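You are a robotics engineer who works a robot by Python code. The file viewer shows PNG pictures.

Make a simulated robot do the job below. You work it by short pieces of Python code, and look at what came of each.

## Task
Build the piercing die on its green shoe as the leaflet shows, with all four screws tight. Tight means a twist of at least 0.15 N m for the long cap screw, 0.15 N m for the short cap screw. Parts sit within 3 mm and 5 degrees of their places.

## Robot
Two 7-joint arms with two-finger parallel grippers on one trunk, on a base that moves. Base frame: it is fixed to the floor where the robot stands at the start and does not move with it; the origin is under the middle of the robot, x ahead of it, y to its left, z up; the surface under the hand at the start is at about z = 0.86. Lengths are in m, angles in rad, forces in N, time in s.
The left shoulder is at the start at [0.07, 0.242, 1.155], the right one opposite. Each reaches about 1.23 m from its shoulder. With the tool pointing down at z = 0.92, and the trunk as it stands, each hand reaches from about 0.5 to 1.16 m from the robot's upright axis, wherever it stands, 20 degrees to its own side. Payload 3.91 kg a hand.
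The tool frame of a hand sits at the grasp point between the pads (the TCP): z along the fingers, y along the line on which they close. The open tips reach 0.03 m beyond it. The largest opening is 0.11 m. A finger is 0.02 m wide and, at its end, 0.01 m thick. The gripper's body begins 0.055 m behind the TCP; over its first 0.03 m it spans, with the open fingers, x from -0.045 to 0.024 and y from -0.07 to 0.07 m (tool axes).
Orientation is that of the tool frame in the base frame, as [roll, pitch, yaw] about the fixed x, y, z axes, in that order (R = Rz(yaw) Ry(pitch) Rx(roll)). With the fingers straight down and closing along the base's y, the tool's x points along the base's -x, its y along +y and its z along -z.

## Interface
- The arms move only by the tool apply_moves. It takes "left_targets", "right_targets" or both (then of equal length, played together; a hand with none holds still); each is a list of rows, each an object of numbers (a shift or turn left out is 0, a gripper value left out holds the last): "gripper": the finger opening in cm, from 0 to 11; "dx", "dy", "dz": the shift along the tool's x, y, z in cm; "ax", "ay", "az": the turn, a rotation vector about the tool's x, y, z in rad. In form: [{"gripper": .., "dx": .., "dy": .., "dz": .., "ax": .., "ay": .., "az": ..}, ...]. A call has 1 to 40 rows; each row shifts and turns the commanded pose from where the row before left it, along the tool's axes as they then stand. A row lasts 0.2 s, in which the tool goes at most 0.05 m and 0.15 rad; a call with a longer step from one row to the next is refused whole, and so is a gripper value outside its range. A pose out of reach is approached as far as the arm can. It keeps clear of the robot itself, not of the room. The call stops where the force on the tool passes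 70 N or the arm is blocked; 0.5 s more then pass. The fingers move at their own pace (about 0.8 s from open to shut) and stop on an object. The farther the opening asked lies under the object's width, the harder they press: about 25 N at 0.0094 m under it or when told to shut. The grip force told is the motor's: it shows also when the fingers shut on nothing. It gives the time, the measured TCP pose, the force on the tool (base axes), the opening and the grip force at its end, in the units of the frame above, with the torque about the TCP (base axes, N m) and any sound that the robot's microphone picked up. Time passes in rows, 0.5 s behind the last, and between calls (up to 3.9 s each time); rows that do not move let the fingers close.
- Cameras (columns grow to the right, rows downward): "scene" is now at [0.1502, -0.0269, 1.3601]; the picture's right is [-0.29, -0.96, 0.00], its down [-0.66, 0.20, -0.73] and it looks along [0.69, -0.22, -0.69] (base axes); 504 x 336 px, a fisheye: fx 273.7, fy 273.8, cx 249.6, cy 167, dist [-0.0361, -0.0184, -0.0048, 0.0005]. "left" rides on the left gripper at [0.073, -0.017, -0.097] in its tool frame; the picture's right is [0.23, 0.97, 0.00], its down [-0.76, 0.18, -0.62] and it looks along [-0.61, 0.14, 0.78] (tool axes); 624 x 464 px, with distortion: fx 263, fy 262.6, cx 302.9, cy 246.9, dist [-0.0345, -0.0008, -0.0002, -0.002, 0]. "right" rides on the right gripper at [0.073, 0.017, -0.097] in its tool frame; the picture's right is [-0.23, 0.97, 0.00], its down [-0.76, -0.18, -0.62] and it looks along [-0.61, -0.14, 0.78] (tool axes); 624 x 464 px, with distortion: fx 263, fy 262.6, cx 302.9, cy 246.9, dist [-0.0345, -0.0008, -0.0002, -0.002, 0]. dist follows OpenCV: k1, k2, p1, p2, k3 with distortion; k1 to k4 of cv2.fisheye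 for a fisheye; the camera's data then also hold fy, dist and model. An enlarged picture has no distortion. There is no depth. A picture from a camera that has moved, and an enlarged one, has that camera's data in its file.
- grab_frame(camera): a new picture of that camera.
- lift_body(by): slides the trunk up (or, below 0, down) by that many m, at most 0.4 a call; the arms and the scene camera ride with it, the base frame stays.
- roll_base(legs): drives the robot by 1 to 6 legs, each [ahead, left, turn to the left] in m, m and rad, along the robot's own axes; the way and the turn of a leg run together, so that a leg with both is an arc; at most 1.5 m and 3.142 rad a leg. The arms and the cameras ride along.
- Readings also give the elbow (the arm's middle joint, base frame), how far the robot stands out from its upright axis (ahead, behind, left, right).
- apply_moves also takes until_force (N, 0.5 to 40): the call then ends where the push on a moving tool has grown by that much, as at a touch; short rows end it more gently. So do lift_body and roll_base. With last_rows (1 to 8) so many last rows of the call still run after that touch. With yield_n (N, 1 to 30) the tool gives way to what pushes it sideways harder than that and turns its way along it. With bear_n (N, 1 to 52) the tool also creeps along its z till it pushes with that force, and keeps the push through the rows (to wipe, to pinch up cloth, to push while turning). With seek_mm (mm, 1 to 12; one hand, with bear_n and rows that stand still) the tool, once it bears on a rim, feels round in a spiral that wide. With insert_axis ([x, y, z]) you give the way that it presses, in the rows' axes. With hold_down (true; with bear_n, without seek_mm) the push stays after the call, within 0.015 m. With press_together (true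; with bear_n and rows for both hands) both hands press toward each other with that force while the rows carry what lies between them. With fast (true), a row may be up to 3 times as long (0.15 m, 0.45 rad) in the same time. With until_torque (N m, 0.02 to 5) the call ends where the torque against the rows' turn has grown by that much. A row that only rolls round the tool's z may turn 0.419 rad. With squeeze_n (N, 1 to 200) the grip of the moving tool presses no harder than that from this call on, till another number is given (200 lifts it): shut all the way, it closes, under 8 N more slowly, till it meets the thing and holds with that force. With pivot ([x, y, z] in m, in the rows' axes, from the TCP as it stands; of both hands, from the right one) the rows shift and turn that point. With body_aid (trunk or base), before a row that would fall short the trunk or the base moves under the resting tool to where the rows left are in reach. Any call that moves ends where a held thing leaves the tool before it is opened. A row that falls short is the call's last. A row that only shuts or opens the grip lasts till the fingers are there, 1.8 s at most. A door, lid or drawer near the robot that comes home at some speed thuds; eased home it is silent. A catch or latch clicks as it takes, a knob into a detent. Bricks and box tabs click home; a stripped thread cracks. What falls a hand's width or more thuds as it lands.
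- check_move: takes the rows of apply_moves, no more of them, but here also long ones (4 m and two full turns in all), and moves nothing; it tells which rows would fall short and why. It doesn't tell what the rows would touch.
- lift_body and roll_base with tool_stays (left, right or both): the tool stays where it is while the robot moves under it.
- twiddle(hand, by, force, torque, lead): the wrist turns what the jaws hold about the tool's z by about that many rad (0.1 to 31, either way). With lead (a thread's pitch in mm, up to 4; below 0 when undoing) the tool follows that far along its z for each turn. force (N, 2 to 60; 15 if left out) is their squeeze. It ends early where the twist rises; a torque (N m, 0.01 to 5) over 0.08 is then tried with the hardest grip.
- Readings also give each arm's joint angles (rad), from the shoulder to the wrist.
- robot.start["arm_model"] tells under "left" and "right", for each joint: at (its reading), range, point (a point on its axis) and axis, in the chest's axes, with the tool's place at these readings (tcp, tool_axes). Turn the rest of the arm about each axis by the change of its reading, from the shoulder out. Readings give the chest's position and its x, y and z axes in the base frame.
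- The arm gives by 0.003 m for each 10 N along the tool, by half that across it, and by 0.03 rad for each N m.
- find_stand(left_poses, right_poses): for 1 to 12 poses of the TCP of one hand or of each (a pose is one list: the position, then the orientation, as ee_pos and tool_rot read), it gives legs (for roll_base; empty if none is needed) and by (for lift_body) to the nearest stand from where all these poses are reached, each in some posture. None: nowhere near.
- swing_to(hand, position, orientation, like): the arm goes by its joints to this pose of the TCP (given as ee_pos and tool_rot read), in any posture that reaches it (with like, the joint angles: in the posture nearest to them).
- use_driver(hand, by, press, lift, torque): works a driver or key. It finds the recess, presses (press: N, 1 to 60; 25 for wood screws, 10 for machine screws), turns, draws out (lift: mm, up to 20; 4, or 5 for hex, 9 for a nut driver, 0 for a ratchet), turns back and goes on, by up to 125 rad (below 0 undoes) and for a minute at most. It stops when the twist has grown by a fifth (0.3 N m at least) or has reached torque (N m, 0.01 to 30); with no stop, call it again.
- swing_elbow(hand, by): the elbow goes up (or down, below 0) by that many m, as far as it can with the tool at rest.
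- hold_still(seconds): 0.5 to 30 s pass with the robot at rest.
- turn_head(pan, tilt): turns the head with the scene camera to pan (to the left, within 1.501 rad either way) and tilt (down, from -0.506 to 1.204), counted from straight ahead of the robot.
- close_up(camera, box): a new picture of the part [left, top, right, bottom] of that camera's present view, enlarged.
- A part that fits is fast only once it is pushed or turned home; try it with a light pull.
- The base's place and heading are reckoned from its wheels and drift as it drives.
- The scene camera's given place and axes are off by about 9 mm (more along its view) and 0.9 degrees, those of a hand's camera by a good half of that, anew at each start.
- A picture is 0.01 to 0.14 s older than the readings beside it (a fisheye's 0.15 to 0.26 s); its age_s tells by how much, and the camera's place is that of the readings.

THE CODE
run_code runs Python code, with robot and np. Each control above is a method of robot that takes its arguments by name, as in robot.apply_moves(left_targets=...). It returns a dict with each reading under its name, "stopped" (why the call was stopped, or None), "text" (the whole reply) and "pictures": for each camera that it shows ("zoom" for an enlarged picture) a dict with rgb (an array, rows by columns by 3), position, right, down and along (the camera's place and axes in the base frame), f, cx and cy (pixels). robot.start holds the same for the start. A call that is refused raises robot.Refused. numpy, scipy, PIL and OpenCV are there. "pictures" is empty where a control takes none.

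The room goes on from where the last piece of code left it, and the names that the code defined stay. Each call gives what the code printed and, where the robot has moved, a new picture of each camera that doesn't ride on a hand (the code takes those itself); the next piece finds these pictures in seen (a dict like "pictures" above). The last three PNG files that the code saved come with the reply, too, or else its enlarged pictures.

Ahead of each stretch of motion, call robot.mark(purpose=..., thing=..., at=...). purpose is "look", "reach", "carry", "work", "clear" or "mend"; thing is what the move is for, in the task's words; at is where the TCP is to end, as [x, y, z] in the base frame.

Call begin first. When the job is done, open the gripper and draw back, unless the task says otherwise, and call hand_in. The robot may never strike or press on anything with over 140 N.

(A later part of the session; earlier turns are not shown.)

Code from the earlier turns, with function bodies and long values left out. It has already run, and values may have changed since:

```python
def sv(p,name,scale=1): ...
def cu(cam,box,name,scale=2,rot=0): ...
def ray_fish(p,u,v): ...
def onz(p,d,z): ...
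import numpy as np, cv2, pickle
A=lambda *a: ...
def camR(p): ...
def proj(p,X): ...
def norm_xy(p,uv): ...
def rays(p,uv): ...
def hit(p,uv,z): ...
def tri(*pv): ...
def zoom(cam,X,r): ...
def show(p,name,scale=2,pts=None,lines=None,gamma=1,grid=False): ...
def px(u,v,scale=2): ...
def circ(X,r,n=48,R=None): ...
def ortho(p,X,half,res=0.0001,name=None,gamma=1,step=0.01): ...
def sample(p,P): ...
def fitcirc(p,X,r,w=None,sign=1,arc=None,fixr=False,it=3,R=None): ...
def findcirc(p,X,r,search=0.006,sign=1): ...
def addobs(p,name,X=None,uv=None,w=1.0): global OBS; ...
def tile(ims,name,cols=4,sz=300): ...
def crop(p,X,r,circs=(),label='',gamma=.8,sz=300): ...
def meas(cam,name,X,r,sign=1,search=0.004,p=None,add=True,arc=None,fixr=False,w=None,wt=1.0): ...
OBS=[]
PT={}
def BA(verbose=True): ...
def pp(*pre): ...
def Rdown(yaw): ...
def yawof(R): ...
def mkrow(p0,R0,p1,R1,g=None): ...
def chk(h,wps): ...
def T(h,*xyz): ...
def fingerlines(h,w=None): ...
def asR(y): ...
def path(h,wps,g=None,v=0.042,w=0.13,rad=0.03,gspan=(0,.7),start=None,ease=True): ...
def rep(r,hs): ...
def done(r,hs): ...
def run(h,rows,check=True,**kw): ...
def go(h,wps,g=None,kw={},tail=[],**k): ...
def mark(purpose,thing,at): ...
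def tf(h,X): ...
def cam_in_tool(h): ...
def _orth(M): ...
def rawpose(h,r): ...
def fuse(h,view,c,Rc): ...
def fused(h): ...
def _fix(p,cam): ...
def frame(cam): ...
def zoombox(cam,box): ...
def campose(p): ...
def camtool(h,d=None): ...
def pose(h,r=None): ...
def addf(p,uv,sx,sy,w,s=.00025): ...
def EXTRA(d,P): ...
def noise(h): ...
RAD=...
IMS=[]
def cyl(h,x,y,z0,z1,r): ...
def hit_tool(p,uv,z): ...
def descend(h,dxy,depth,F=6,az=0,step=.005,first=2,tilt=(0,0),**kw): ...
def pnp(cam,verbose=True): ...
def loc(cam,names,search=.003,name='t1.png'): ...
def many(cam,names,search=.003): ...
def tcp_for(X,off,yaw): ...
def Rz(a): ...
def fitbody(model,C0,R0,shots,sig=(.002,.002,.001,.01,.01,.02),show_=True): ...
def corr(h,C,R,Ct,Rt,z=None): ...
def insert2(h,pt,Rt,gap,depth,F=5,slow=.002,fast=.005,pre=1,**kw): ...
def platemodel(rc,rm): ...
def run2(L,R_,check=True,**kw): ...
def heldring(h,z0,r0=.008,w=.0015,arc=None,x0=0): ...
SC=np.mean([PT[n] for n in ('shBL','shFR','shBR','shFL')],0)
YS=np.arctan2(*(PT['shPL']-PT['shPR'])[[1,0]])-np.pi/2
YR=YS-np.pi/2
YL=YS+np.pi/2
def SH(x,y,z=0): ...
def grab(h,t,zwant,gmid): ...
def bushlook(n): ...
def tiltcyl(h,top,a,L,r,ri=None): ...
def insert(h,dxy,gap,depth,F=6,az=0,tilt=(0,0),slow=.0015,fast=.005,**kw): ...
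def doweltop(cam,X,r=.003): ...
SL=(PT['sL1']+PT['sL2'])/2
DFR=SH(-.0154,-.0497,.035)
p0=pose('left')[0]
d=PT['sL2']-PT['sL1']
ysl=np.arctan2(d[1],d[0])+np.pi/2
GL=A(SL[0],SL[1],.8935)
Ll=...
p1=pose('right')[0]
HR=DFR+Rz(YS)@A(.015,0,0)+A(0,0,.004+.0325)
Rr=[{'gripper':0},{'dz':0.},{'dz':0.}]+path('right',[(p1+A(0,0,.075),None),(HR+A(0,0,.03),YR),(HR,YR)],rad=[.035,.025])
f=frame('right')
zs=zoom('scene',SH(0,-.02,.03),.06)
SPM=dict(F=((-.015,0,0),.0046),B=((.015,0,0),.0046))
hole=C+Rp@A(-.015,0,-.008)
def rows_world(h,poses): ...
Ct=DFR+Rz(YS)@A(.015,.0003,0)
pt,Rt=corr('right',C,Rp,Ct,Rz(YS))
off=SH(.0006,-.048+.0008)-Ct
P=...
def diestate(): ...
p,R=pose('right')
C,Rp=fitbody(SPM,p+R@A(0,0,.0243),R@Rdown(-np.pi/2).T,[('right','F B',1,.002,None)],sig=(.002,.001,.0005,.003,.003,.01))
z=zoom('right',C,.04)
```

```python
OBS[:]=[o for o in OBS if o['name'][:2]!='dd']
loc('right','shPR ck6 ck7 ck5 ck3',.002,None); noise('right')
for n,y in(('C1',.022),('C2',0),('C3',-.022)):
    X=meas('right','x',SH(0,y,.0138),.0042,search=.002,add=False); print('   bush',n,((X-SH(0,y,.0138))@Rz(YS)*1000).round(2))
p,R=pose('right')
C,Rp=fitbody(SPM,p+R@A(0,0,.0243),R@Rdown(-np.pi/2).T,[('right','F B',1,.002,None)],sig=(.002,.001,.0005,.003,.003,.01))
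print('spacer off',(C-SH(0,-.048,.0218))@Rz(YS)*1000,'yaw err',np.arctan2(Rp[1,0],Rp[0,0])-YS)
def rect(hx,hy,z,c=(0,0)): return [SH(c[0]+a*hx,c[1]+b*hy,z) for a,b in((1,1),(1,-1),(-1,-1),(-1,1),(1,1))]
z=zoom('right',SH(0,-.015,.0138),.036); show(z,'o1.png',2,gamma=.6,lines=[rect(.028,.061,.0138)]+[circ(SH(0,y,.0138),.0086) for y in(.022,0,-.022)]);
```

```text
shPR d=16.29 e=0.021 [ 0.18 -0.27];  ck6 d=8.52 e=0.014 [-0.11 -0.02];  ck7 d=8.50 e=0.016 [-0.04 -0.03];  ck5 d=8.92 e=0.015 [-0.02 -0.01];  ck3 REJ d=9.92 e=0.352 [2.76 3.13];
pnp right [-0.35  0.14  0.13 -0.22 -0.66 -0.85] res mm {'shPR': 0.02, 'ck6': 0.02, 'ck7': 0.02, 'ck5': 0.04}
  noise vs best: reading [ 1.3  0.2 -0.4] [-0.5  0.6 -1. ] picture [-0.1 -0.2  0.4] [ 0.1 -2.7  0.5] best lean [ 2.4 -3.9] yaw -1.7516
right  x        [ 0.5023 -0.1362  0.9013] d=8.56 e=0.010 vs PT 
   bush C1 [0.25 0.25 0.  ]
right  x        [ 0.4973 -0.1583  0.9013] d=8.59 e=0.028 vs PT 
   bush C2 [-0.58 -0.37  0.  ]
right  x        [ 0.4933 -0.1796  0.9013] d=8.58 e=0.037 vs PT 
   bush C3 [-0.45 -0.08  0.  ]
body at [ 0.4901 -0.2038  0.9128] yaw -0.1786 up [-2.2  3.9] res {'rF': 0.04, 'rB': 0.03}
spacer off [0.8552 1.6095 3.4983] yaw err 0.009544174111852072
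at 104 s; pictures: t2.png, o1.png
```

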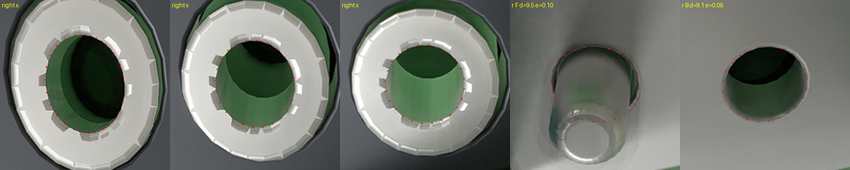

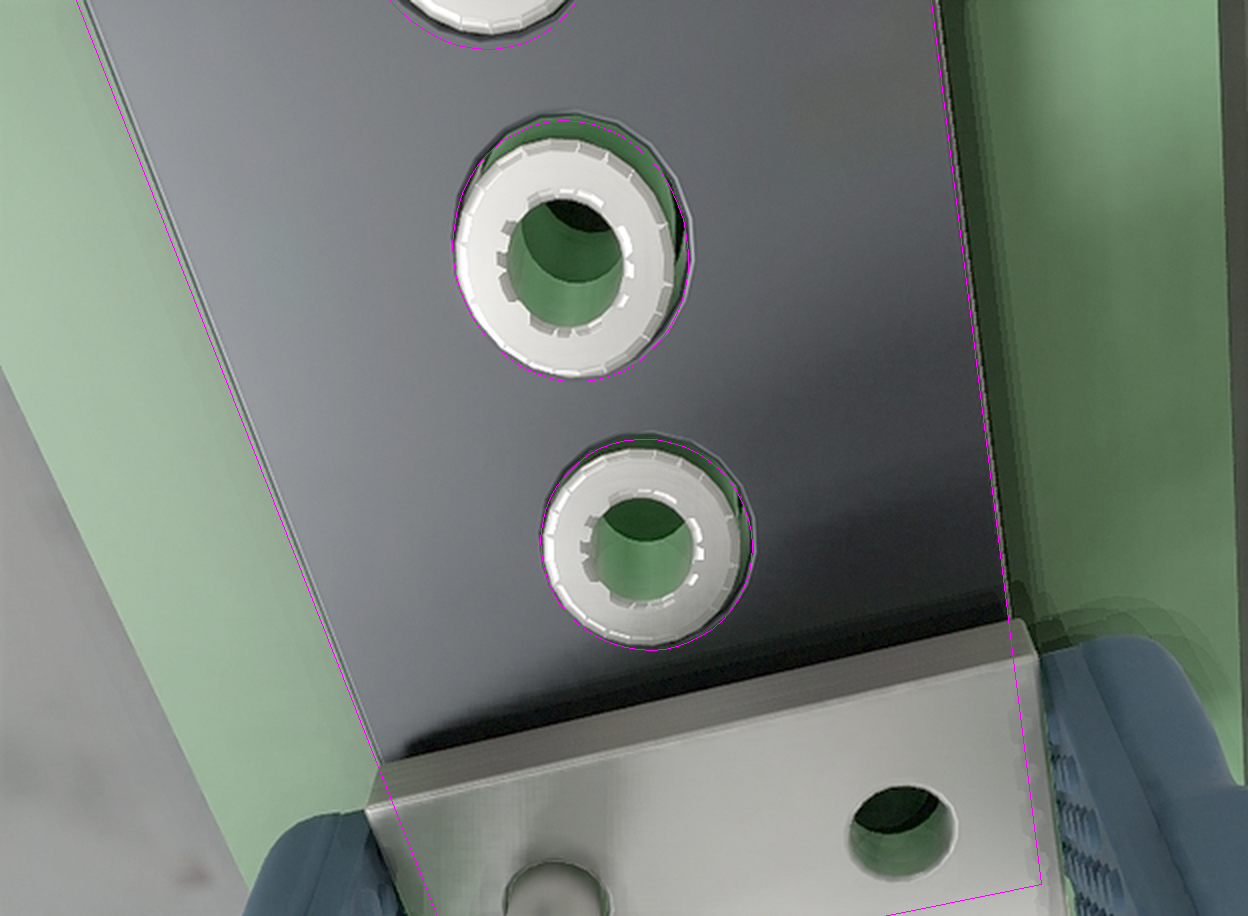

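```python
diestate()
q=robot.grab_frame(camera='right')['pictures']['right']; print(q['position'],frame('right')['position'],q['age_s'])
zs=zoom('scene',SH(0,0,.0138),.05); show(zs,'o1.png',2,gamma=.6,lines=[rect(.028,.061,.0138)]);
```

```text
shPL d=16.20 e=0.039 [-0.03 -0.05];  shPR d=16.23 e=0.050 [ 0.   -0.01];  ck1 d=8.27 e=0.063 [-0.04 -0.01];  st1 d=8.32 e=0.072 [-0.03  0.01];  st7 d=8.40 e=0.047 [-0.03  0.01];  tp1 d=16.53 e=0.069 [ 0.06 -0.01];  tp7 d=16.52 e=0.108 [0.06 0.03];
pnp scene [-0.04 -0.01  0.    0.01 -0.06 -0.02] res mm {'shPL': 0.06, 'shPR': 0.01, 'ck1': 0.04, 'st1': 0.03, 'st7': 0.02, 'tp1': 0.04, 'tp7': 0.04}
scene  x        [ 0.4924 -0.1085  0.9013] d=8.44 e=0.080 vs PT 
   die FL off [ 0.31 -0.34  0.  ]
scene  x        [ 0.5028 -0.21    0.9013] d=7.66 e=0.278 vs PT 
   die BR off [-0.43 -2.12  0.  ]
scene  ddB1     [ 0.5021 -0.137   0.9013] d=16.09 e=0.054 vs PT [-0.02  0.    0.  ]
   [ 0.14 21.47 13.8 ]
scene  ddB2     [ 0.4969 -0.1591  0.9013] d=16.04 e=0.067 vs PT [-0.01  0.    0.  ]
   [-0.75 -1.2  13.8 ]
scene  ddB3     [ 0.4933 -0.1797  0.9013] d=16.09 e=0.069 vs PT [-0.    0.01  0.  ]
   [ -0.43 -22.18  13.8 ]
[ 0.5191 -0.1344  1.0339] [ 0.5199 -0.1342  1.0335] 0.038
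at 104 s; pictures: t1.png, o1.png
```

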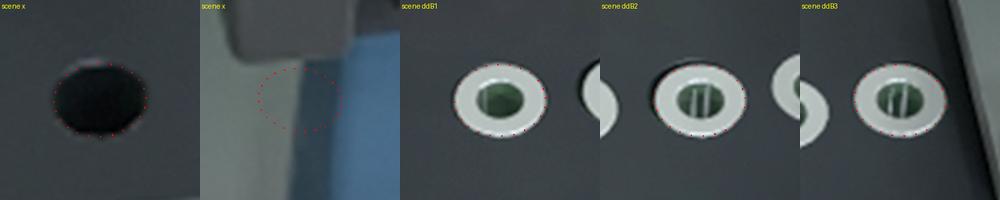

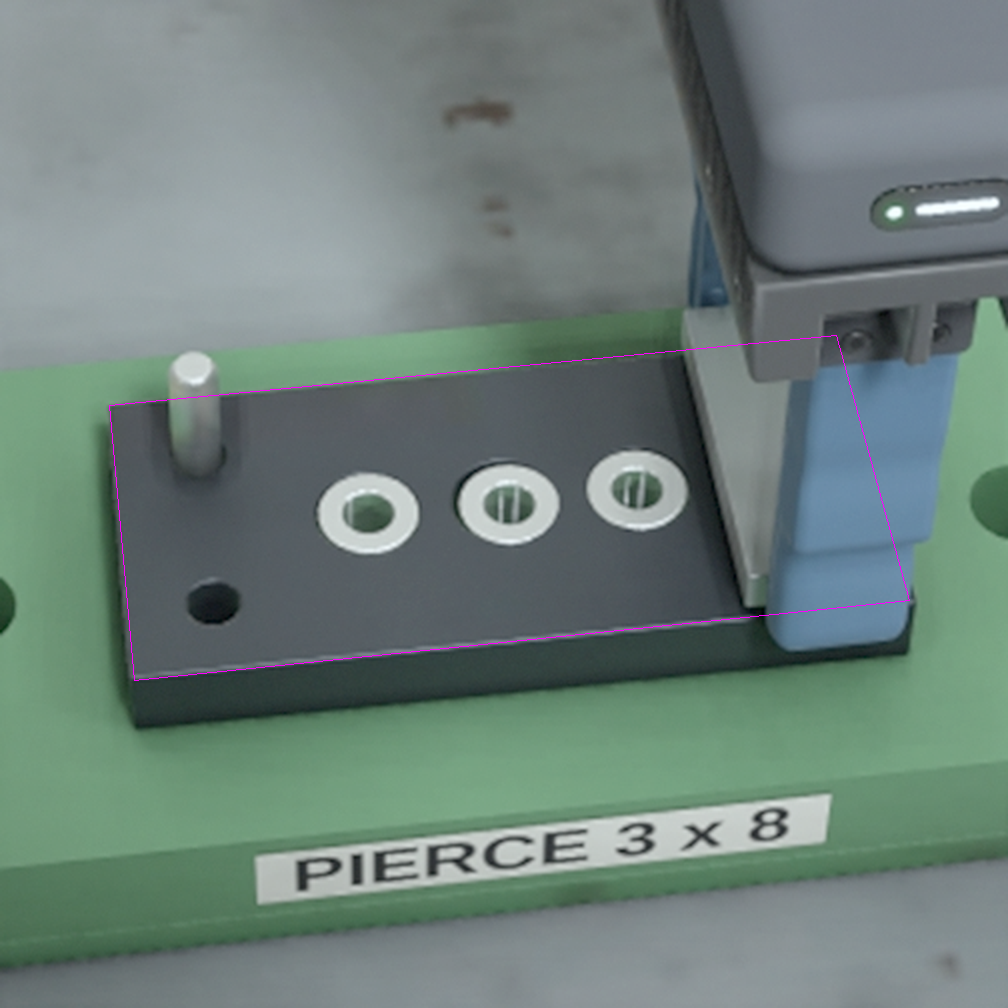

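```python
Ct=SH(.0001,-.048+.0002); Ct[2]=C[2]
pt,Rt=corr('right',C,Rp,Ct,Rz(YS))
P=[(pt-A(0,0,d),Rt) for d in(.0003,.001,.002,.003,.004,.005,.006)]
r=run('right',rows_world('right',P),until_force=3)
loc('right','shPR ck6 ck7 ck5',.002,None)
p,R=pose('right')
C,Rp=fitbody(SPM,p+R@A(0,0,.0243),R@Rdown(-np.pi/2).T,[('right','F B',1,.002,None)],sig=(.002,.001,.0005,.003,.003,.01))
print('spacer off',(C-SH(0,-.048,.0218))@Rz(YS)*1000,'yaw err',np.arctan2(Rp[1,0],Rp[0,0])-YS)
z=zoom('right',SH(0,-.035,.0138),.036); show(z,'o1.png',2,gamma=.6,lines=[rect(.028,.061,.0138),rect(.028,.013,.0218,(0,-.048))]+[circ(SH(0,y,.0138),.0086) for y in(.022,0,-.022)]);
```

```text
R p=[ 0.4895 -0.2044  0.9323] yaw=-1.7606 lean=(0.0043,0.0033) F=[0.0, -0.2, 0.8] M=[-0.01, 0.03, 0.01] w=0.0557 gf=25.4 q=[ 1.21  1.03 -1.27  2.47 -1.7   1.7   0.03]
  t=105.0 stopped=stopped in row 5 (right hand): the force on the tool changed by as much as was asked; the commanded pose now lies on the row's line, as far along as the tool got {"right joints allow a turn about the tool's z of": [2.967, -2.967], 'stopped in row 5 (right hand)': "the force on the tool changed by as much as was asked; the commanded pose now lies on the row's line, as far along as the tool got"}
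  shPR d=16.29 e=0.026 [0.35 0.41];  ck6 d=8.52 e=0.017 [0.07 0.44];  ck7 d=8.53 e=0.014 [0.11 0.44];  ck5 d=8.91 e=0.012 [0.1  0.48];
pnp right [-0.14  0.32 -0.11 -0.46 -0.11  0.02] res mm {'shPR': 0.02, 'ck6': 0.01, 'ck7': 0.02, 'ck5': 0.01}
body at [ 0.4896 -0.205   0.9099] yaw -0.1886 up [-4.6 -3.9] res {'rF': 0.04, 'rB': 0.04}
spacer off [0.6019 0.3277 0.6572] yaw err -0.0004837961894932352
at 105 s; pictures: scene, t2.png, o1.png
```

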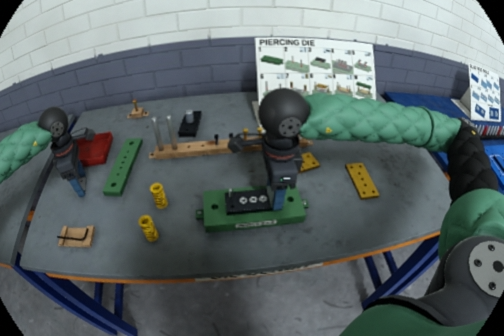

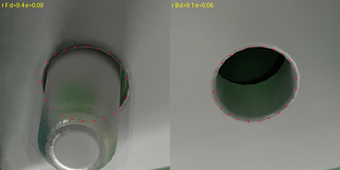

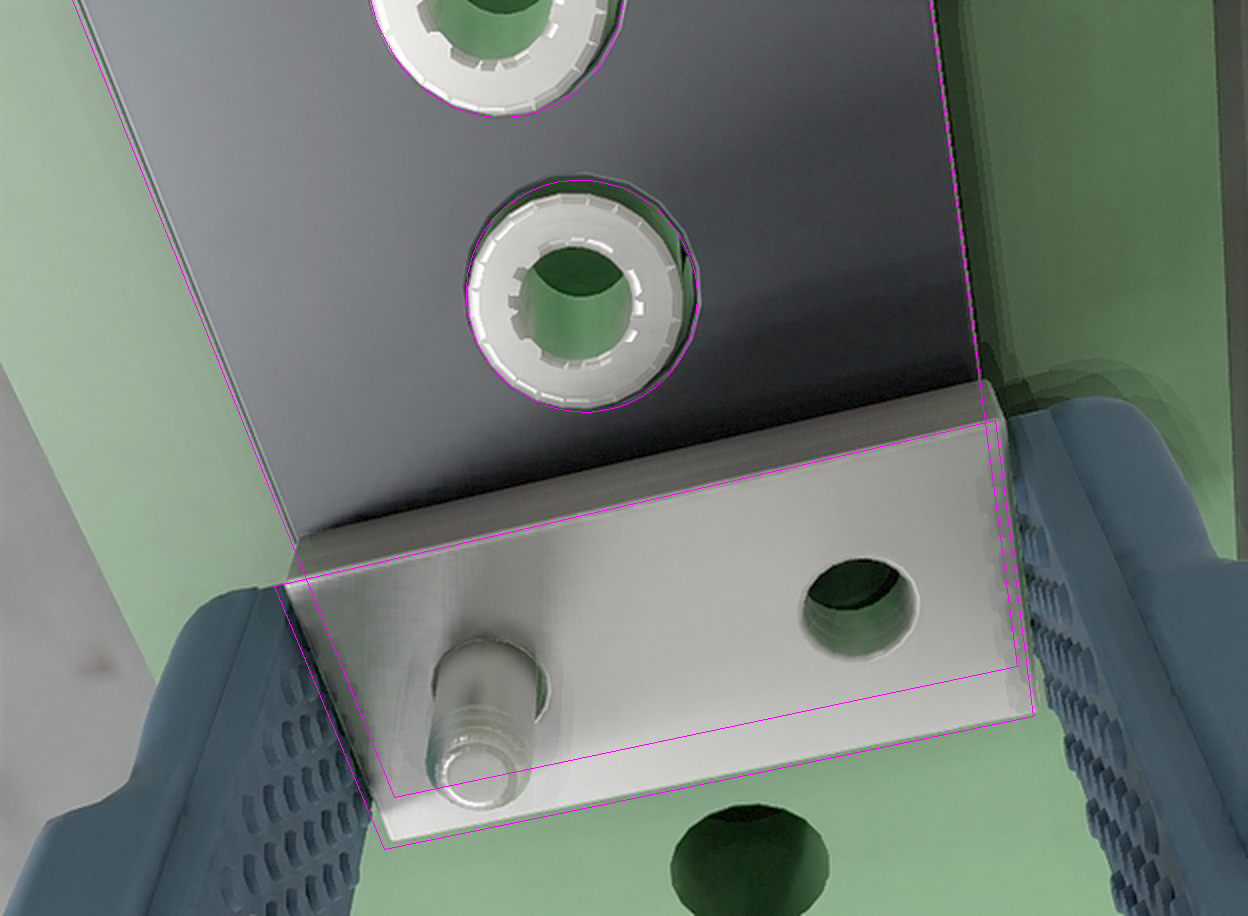

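```python
many('left','sL1 sL2 tp1 tp2',.004); pnp('left'); noise('left')
p,R=pose('left'); SL=(PT['sL1']+PT['sL2'])/2
Cl,Rl=fitbody(SPM,SL,Rz(ysl-np.pi/2),[('left','F B',1,.003,None)],sig=(.002,.002,.0005,.001,.001,.01))
tl=tf('left',Cl); print('left spacer in tool',tl*1000,'yaw diff',np.arctan2(Rl[1,0],Rl[0,0])+np.pi/2-yawof(R))
loc('scene','shPL shPR ck1 st1 st7 tp1 tp7',.002,None)
DBL=doweltop('scene',SH(.015,.048,.035))
X=meas('scene','x',SH(-.015,.048,.0138),.0042,search=.002,add=False); print('   die FL off',((X-SH(-.015,.048,.0138))@Rz(YS)*1000).round(2))
for n in('po1','po2'): X=meas('scene',n,PT[n],.0062,sign=-1,search=.003,add=False)
tile(IMS,'t1.png',4,240); IMS.clear(); pp('po','rk')
show(frame('left'),'o1.png',1.5);
```

```text
sL1 REJ d=8.80 e=0.059 [-0.33  0.45];  sL2 REJ d=8.78 e=0.064 [-0.28  0.42];  tp1 d=17.01 e=0.043 [-0.69  0.39];   tp2 unseen;
pnp left [-0.34 -0.5  -0.21  0.5  -0.08 -0.6 ] res mm {'tp1': 0.01}
  noise vs best: reading [-0.5  0.1  0.9] [ 1.9  1.5 -0.6] picture [-0.4  0.6 -0.7] [-1.2 -0.3 -0.3] best lean [ 2.  -0.8] yaw 1.6672
body at [0.7133 0.2906 0.8666] yaw 0.1036 up [-0. -0.] res {'lF': 0.03, 'lB': 0.02}
left spacer in tool [-2.4808 -0.296  25.8462] yaw diff 0.007195227546529459
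  shPL d=16.24 e=0.048 [-0.05 -0.1 ];  shPR d=16.20 e=0.053 [-0.03 -0.04];  ck1 d=8.30 e=0.060 [-0.07  0.01];  st1 d=8.27 e=0.074 [-0.02 -0.02];  st7 d=8.36 e=0.065 [-0.06 -0.  ];  tp1 d=16.56 e=0.062 [-0.03 -0.08];  tp7 d=16.46 e=0.079 [-0.11 -0.07];
pnp scene [-0.02 -0.01 -0.01  0.02 -0.03  0.  ] res mm {'shPL': 0.06, 'shPR': 0.01, 'ck1': 0.03, 'st1': 0.02, 'st7': 0.02, 'tp1': 0.03, 'tp7': 0.03}
scene dowel top [15.99 48.2  35.  ] d=6.21 e=0.099
scene  x        [ 0.4928 -0.1077  0.9013] d=8.34 e=0.103 vs PT 
   die FL off [0.58 0.52 0.  ]
scene  po1      [0.7682 0.0298 0.988 ] d=12.18 e=0.120 vs PT [0.79 0.99 0.  ]
scene  po2      [ 0.7604 -0.0106  0.988 ] d=12.35 e=0.130 vs PT [-0.01 -0.12  0.  ]
po1     [0.7674 0.0288 0.988 ] [0.46 0.39 0.48]
po2     [ 0.7604 -0.0105  0.988 ] [0.33 0.33 0.48]
rk1     [ 0.7529 -0.0508  0.8788] [0.39 0.26 0.45]
rk2     [ 0.7452 -0.091   0.8788] [0.44 0.28 0.45]
at 105 s; pictures: t2.png, t1.png, o1.png
```

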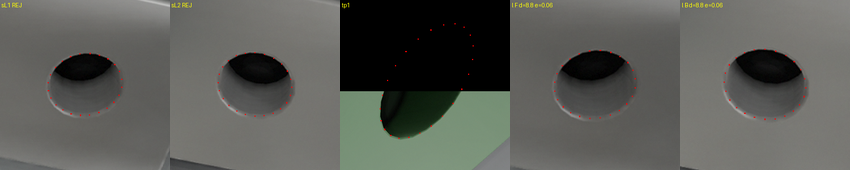

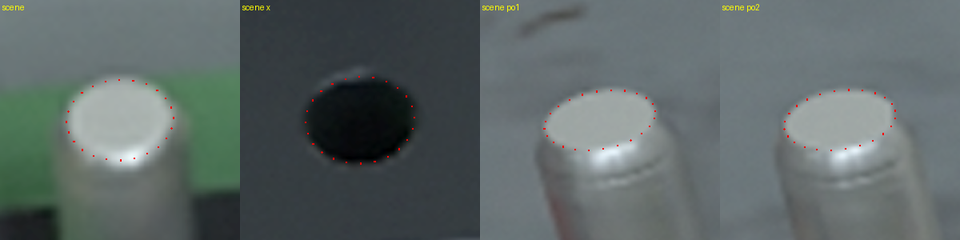

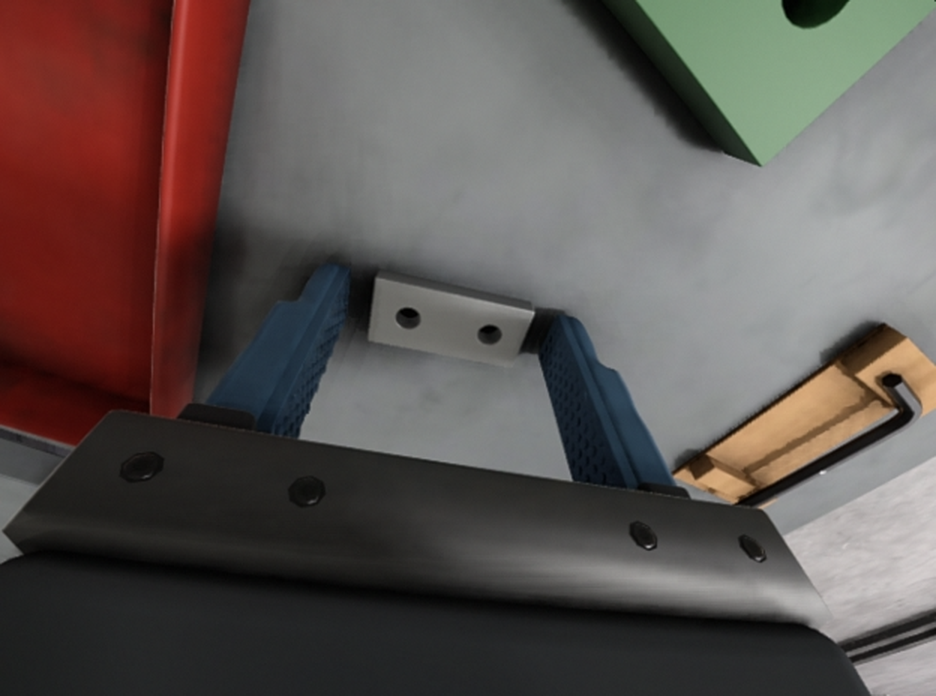

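```python
PT['po1']=A(.7680,.0297,.988)
p1,R1=pose('right'); GR=PT['po2']-A(0,0,.008)
Rr=[dict(dy=-.05),{'dz':0.},{'gripper':7.2}]+path('right',[(p1+A(0,0,.06),None),(GR+A(-.01,-.015,.065),YR),(GR+A(0,0,.03),YR),(GR,YR)],rad=[.025,.03,.01],g=3.4,gspan=(.35,1))
Ll,st=grab('left',tl,.0243,6.4); Ll[0]['az']=-.007; p0=st[0]; st=(p0,st[1]@Rz(-.007))
HL=DBL-Rz(YS)@A(.015,0,0)+A(0,0,.004+.0323)
Ll+=path('left',[(p0+A(0,0,.09),None),(HL+A(0,0,.035),YL),(HL,YL)],rad=[.04,.025],start=st)
mark('carry','spacer',SH(0,.048,.0138+.0323))
r=run2(Ll,Rr)
show(frame('left'),'o1.png',2,gamma=.7); show(frame('right'),'o2.png',1.5,gamma=.7);
```

```text
L p=[ 0.5084 -0.1089  0.9576] yaw=1.3806 lean=(-0.0020,0.0034) F=[-0.3, -0.4, -0.6] M=[-0.04, 0.02, -0.03] w=0.0557 gf=25.0 q=[ 1.49  0.33 -1.52  2.17 -1.62  1.64  0.08]
R p=[ 0.7602 -0.0101  0.9779] yaw=-1.7626 lean=(-0.0072,-0.0027) F=[-0.2, 0.7, 0.2] M=[0.0, 0.02, -0.02] w=0.0336 gf=0.1 q=[ 1.45  0.5  -1.39  1.76 -1.66  1.71 -0.13]
  t=110.1 stopped=None {"left joints allow a turn about the tool's z of": [2.967, -2.967], "right joints allow a turn about the tool's z of": [3.142, -2.793]}
at 110 s; pictures: scene, o1.png, o2.png
```

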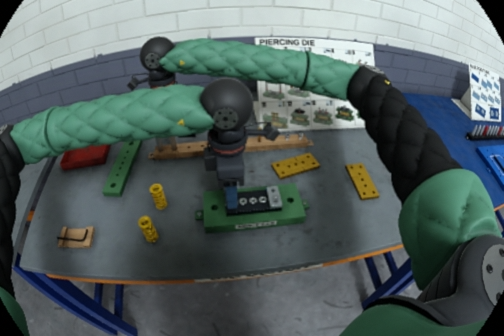

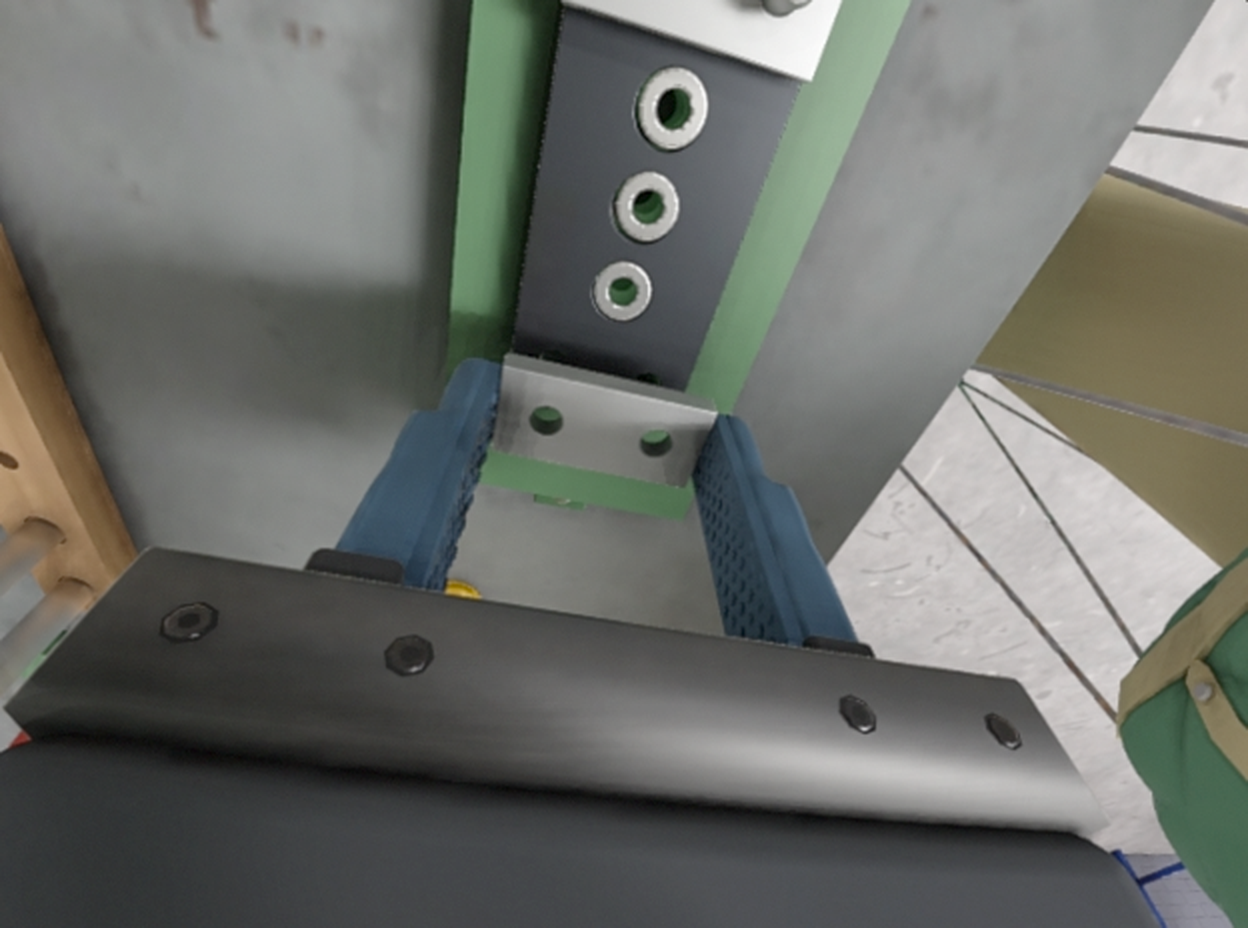

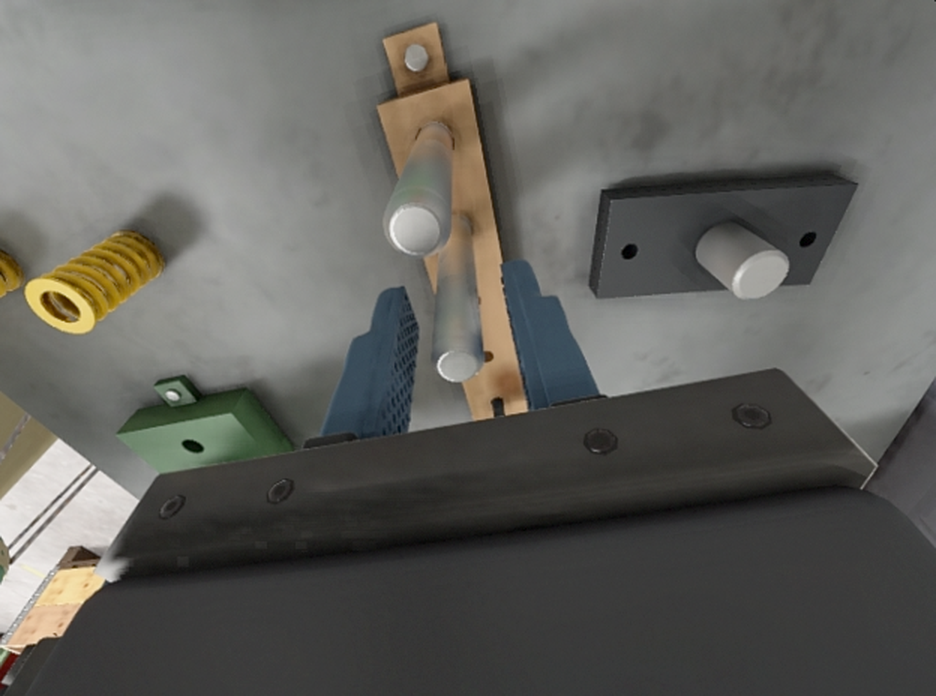

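```python
def scenefix(names='shPL shPR ck1 ck6 st1 st7 tp1 tp7'):
    import io,contextlib
    with contextlib.redirect_stdout(io.StringIO()) as s: loc('scene',names,.002,None)
    print(s.getvalue().splitlines()[-1])
def bushes():
    for n,y in(('ddB1',.022),('ddB2',0),('ddB3',-.022)):
        X=meas('scene',n,SH(0,y,.0138),.008,sign=-1,search=.002,w=.001,add=False); PT[n]=X; print('  ',((X-SC)@Rz(YS)*1000).round(2))
scenefix(); bushes()
X=meas('scene','x',SH(.015,-.048,.0218),.0042,search=.002,add=False); print('   spacer BR off',((X-SH(.015,-.048,.0218))@Rz(YS)*1000).round(2))
DFR=doweltop('scene',SH(-.015,-.048,.035))
loc('left','ddB1 ddB2 ddB3 rk1',.003); noise('left')
p,R=pose('left')
C,Rp=fitbody(SPM,p+R@A(0,0,.0243),R@Rdown(np.pi/2).T,[('left','F B',1,.002,None)],sig=(.002,.001,.0005,.003,.003,.01))
print('in tool',tf('left',C)*1000)
hole=C+Rp@A(.015,0,-.008); print('dowel top minus hole bottom (shoe axes)',(DBL-hole)@Rz(YS)*1000,'yaw err',np.arctan2(Rp[1,0],Rp[0,0])-YS)
z=zoom('left',hole,.015); show(z,'o1.png',1.5,gamma=.6,lines=[circ(DBL,.003),circ(hole,.00425),circ(SH(.0155,.0485,.0138),.0042)]);
```

```text
pnp scene [ 0.07  0.01  0.01 -0.01  0.1   0.04] res mm {'shPL': 0.08, 'shPR': 0.07, 'ck1': 0.08, 'ck6': 0.03, 'st1': 0.08, 'st7': 0.04, 'tp1': 0.07, 'tp7': 0.05}
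scene  ddB1     [ 0.5024 -0.1362  0.9013] d=16.07 e=0.061 vs PT [0.35 0.73 0.  ]
   [ 0.35 22.24 13.8 ]
scene  ddB2     [ 0.4974 -0.1582  0.9013] d=16.02 e=0.082 vs PT [0.48 0.82 0.  ]
   [-0.43 -0.31 13.8 ]
scene  ddB3     [ 0.4934 -0.1796  0.9013] d=16.16 e=0.064 vs PT [0.08 0.12 0.  ]
   [ -0.37 -22.05  13.8 ]
scene  x        [ 0.5042 -0.2074  0.9093] d=8.54 e=0.058 vs PT 
   spacer BR off [0.44 0.66 0.  ]
scene dowel top [-13.8  -47.09  35.  ] d=6.30 e=0.094
  ddB1 d=8.48 e=0.016 [0.93 0.23];  ddB2 d=8.49 e=0.016 [0.95 0.31];  ddB3 d=8.50 e=0.016 [0.95 0.43];  rk1 d=9.37 e=0.020 [1.06 0.41];
pnp left [ 0.7   0.   -0.46  0.39  1.25  0.75] res mm {'ddB1': 0.04, 'ddB2': 0.02, 'ddB3': 0.05, 'rk1': 0.03}
  noise vs best: reading [ 1.3  0.9 -0.1] [ 2.5 -2.4 -0.1] picture [ 0.3 -0.4 -0.7] [-1.6 -0.4 -0.3] best lean [-4.4  0.9] yaw 1.3807
body at [ 0.507  -0.1091  0.9329] yaw -0.1797 up [ 3.6 -0.8] res {'lF': 0.11, 'lB': 0.1}
in tool [-0.6695  0.0836 24.8025]
dowel top minus hole bottom (shoe axes) [ 1.2066 -1.6679 -2.3514] yaw err 0.008435156803490468
at 110 s; pictures: t1.png, t2.png, o1.png
```

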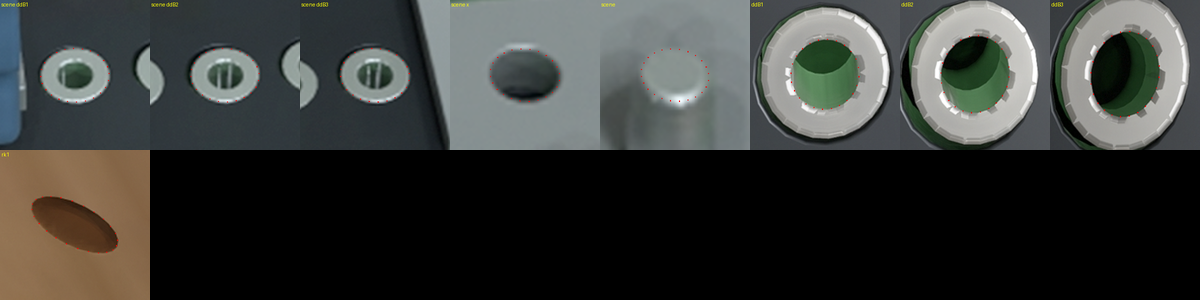

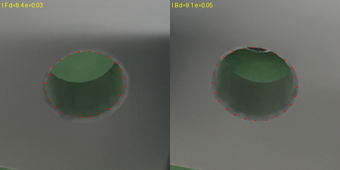

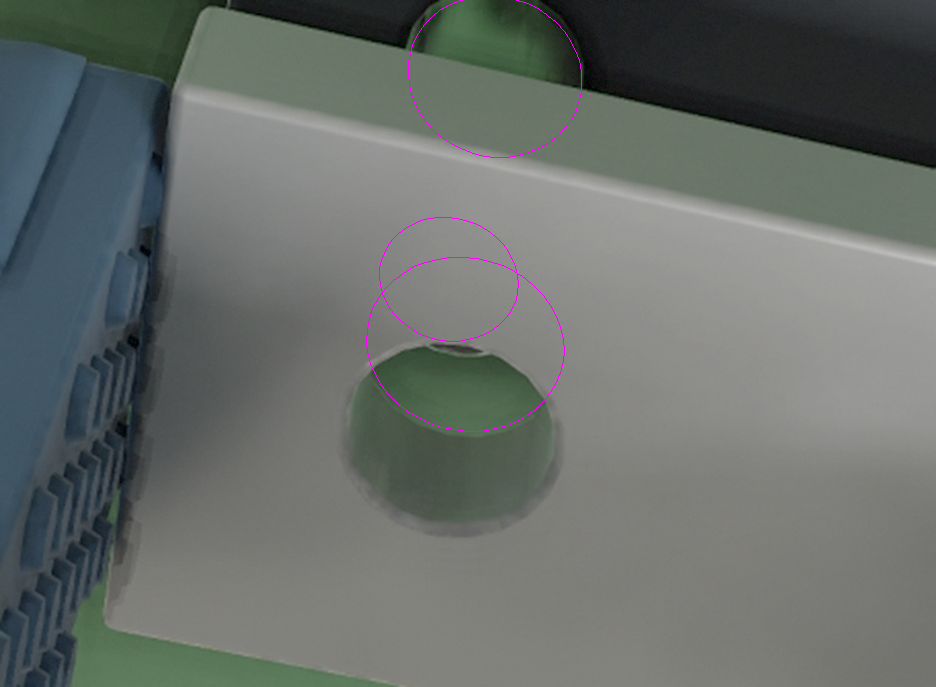

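```python
Dl=DBL+Rz(YS)@A(-.0002,.0004,0)
Ct=Dl-Rz(YS)@A(.015,0,0); Ct[2]=C[2]
pt,Rt=corr('left',C,Rp,Ct,Rz(YS))
off=SH(.0001,.048+.0001)-Ct; off[2]=0; print('later shift',off@Rz(YS)*1000)
P=[(pt,Rt),(pt-A(0,0,.0003),Rt)]+[(pt-A(0,0,d),Rt) for d in(.0016,.003,.0044,.006,.008)]+[(pt-A(0,0,.008+.014*t)+off*t,Rt) for t in(.33,.66,1)]+[(pt-A(0,0,d)+off,Rt) for d in(.0235,.025,.0265)]
r=run('left',rows_world('left',P),until_force=5)
OBS[:]=[o for o in OBS if o['name'][:2]!='dd']
loc('left','shPL rk1 rk2',.003); noise('left')
p,R=pose('left')
C,Rp=fitbody(SPM,p+R@A(0,0,.0246),R@Rdown(np.pi/2).T,[('left','F B',1,.002,None)],sig=(.002,.001,.0005,.003,.003,.01))
print('spacer off',(C-SH(0,.048,.0218))@Rz(YS)*1000,'yaw err',np.arctan2(Rp[1,0],Rp[0,0])-YS)
z=zoom('left',SH(0,.035,.0138),.036); show(z,'o1.png',2,gamma=.6,lines=[rect(.028,.061,.0138),rect(.028,.013,.0218,(0,.048))]+[circ(SH(0,y,.0138),.0086) for y in(.022,0,-.022)]);
```

```text
later shift [-0.6854 -0.4986  0.    ]
L p=[ 0.5089 -0.1101  0.9563] yaw=1.3706 lean=(0.0023,-0.0015) F=[-0.8, -0.2, 1.6] M=[-0.01, -0.01, -0.01] w=0.0557 gf=24.9 q=[ 1.49  0.33 -1.52  2.17 -1.63  1.64  0.07]
  t=112.1 stopped=stopped in row 8 (left hand): the force on the tool changed by as much as was asked; the commanded pose now lies on the row's line, as far along as the tool got {"left joints allow a turn about the tool's z of": [2.967, -2.967], 'stopped in row 8 (left hand)': "the force on the tool changed by as much as was asked; the commanded pose now lies on the row's line, as far along as the tool got"}
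  shPL REJ d=13.90 e=0.775 [-2.69  1.86];  rk1 d=9.39 e=0.025 [0.75 0.41];  rk2 d=9.40 e=0.021 [0.79 0.27];
pnp left [ 0.11 -0.15  0.15  0.19  0.46  0.43] res mm {'rk1': 0.03, 'rk2': 0.04}
  noise vs best: reading [-0.5  0.1  0.7] [0.7 0.5 0.3] picture [ 1.  -0.  -0.2] [-0.2 -1.7 -0.2] best lean [ 2.8 -2.2] yaw 1.3703
body at [ 0.5096 -0.1095  0.9307] yaw -0.1893 up [-3.6  2.3] res {'lF': 0.08, 'lB': 0.08}
spacer off [ 2.3869  1.8669 21.4436] yaw err -0.00114697766152555
at 112 s; pictures: scene, t1.png, t2.png, o1.png
```

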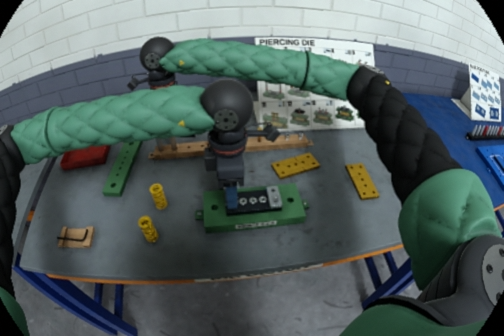

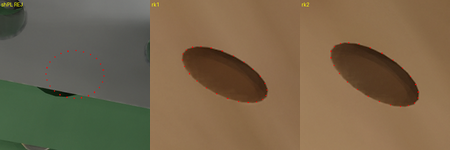

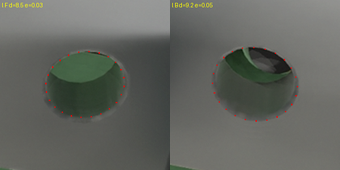

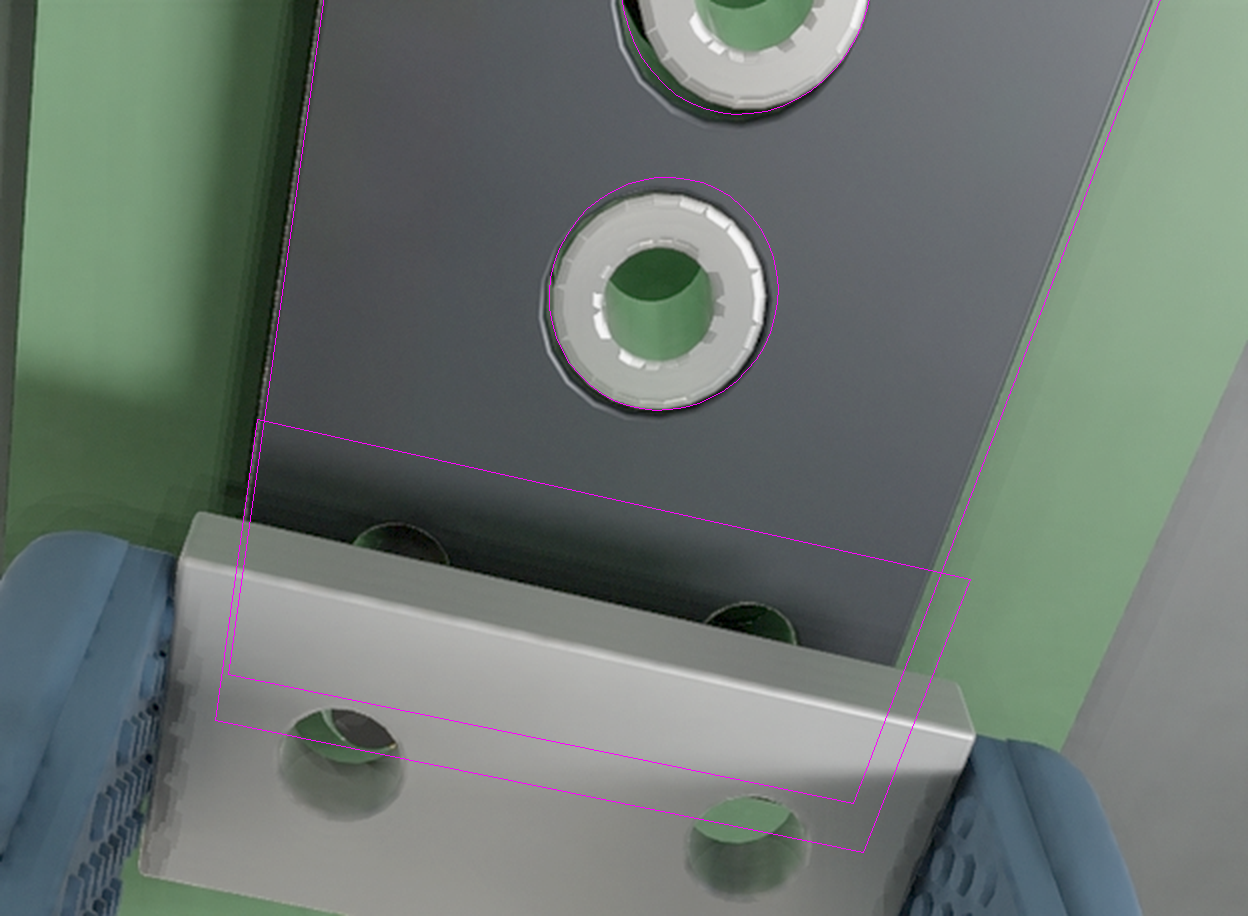

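```python
loc('left','ddB1 ddB2 ddB3',.003,None); noise('left')
p,R=pose('left')
C,Rp=fitbody(SPM,p+R@A(0,0,.0246),R@Rdown(np.pi/2).T,[('left','F B',1,.002,None)],sig=(.002,.001,.0005,.003,.003,.01))
hole=C+Rp@A(.015,0,-.008); print('dowel top minus hole bottom (shoe axes)',(Dl-hole)@Rz(YS)*1000)
z=zoom('left',hole,.008); show(z,'o1.png',2,gamma=.6,lines=[circ(Dl,.003),circ(hole,.00425)])
```

```text
ddB1 d=8.52 e=0.019 [-0.06  0.38];  ddB2 d=8.51 e=0.016 [-0.08  0.42];  ddB3 d=8.54 e=0.019 [-0.12  0.49];
pnp left [-0.02 -0.39 -0.15  0.5   1.48 -0.73] res mm {'rk1': 0.03, 'rk2': 0.1, 'ddB1': 0.02, 'ddB2': 0.01, 'ddB3': 0.05}
  noise vs best: reading [-0.6  0.5  0.6] [ 1.   0.4 -1.2] picture [ 1.   0.4 -0.3] [ 0.1 -1.8 -1.8] best lean [ 2.7 -2.5] yaw 1.3718
body at [ 0.5096 -0.1099  0.9308] yaw -0.1879 up [-3.5  2.6] res {'lF': 0.08, 'lB': 0.08}
dowel top minus hole bottom (shoe axes) [-1.7197 -0.858  -0.3717]
at 112 s; pictures: t2.png, o1.png
```

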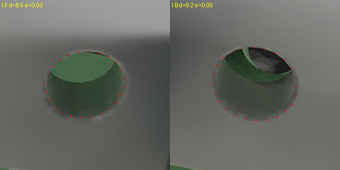

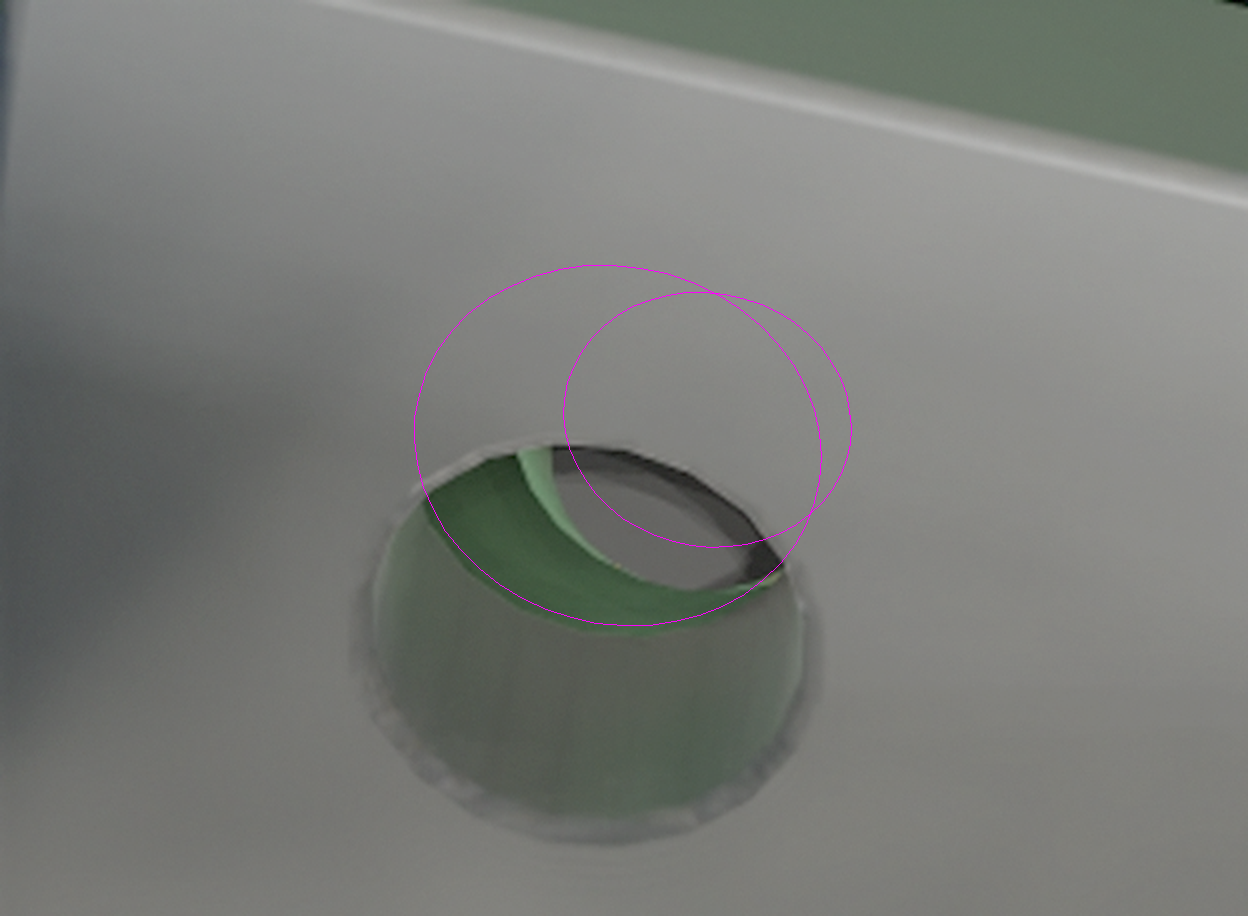

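```python
Dm=hit(z,px(702,462),hole[2]); dd=Dm-hole; print(dd@Rz(YS)*1000)
pt,Rt=pose('left'); pt=pt+dd
off=SH(.0001,.0481)-(C+dd); off[2]=0; print('later shift',off@Rz(YS)*1000)
P=[(pt+A(0,0,.0008),Rt),(pt+A(0,0,.0008),Rt)]+[(pt-A(0,0,d),Rt) for d in(0,.0013,.0026,.004,.006)]+[(pt-A(0,0,.006+.013*t)+off*t,Rt) for t in(.33,.66,1)]+[(pt-A(0,0,d)+off,Rt) for d in(.0205,.022,.0235,.025)]
r=run('left',rows_world('left',P),until_force=5)
OBS[:]=[o for o in OBS if o['name'][:2]!='dd']
loc('left','shPL rk1 rk2',.003); noise('left')
p,R=pose('left')
C,Rp=fitbody(SPM,p+R@A(0,0,.0246),R@Rdown(np.pi/2).T,[('left','F B',1,.002,None)],sig=(.002,.001,.0005,.003,.003,.01))
print('spacer off',(C-SH(0,.048,.0218))@Rz(YS)*1000,'yaw err',np.arctan2(Rp[1,0],Rp[0,0])-YS)
z=zoom('left',SH(0,.035,.0138),.036); show(z,'o1.png',2,gamma=.6,lines=[rect(.028,.061,.0138),rect(.028,.013,.0218,(0,.048))]+[circ(SH(0,y,.0138),.0086) for y in(.022,0,-.022)]);
```

```text
[-1.7612 -0.0956  0.    ]
later shift [-0.6125 -1.2724  0.    ]
L p=[ 0.5065 -0.1113  0.9342] yaw=1.3736 lean=(0.0018,0.0007) F=[0.0, 2.1, 1.1] M=[0.03, 0.05, 0.01] w=0.0557 gf=24.9 q=[ 1.47  0.32 -1.55  2.17 -1.67  1.62  0.07]
  t=115.5 stopped=stopped in row 14 (left hand): the force on the tool changed by as much as was asked; the commanded pose now lies on the row's line, as far along as the tool got {"left joints allow a turn about the tool's z of": [2.967, -2.967], 'stopped in row 14 (left hand)': "the force on the tool changed by as much as was asked; the commanded pose now lies on the row's line, as far along as the tool got"}
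  shPL d=16.21 e=0.025 [-0.   -0.52];  rk1 d=9.36 e=0.021 [-0.14  0.14];   rk2 unseen;
pnp left [ 0.04  0.31 -0.11 -0.4  -0.22  1.7 ] res mm {'shPL': 0.04, 'rk1': 0.08}
  noise vs best: reading [0.6 0.  0.5] [ 0.2 -1.   3. ] picture [-0.5 -0.5 -1.1] [-0.9 -0.8 -0.1] best lean [0.8 0.5] yaw 1.3706
body at [ 0.506  -0.111   0.9092] yaw -0.2006 up [-0.8 -0.5] res {'lF': 0.0}
spacer off [-0.7895 -0.3131 -0.1297] yaw err -0.012451166655640944
at 116 s; pictures: scene, t1.png, t2.png, o1.png
```

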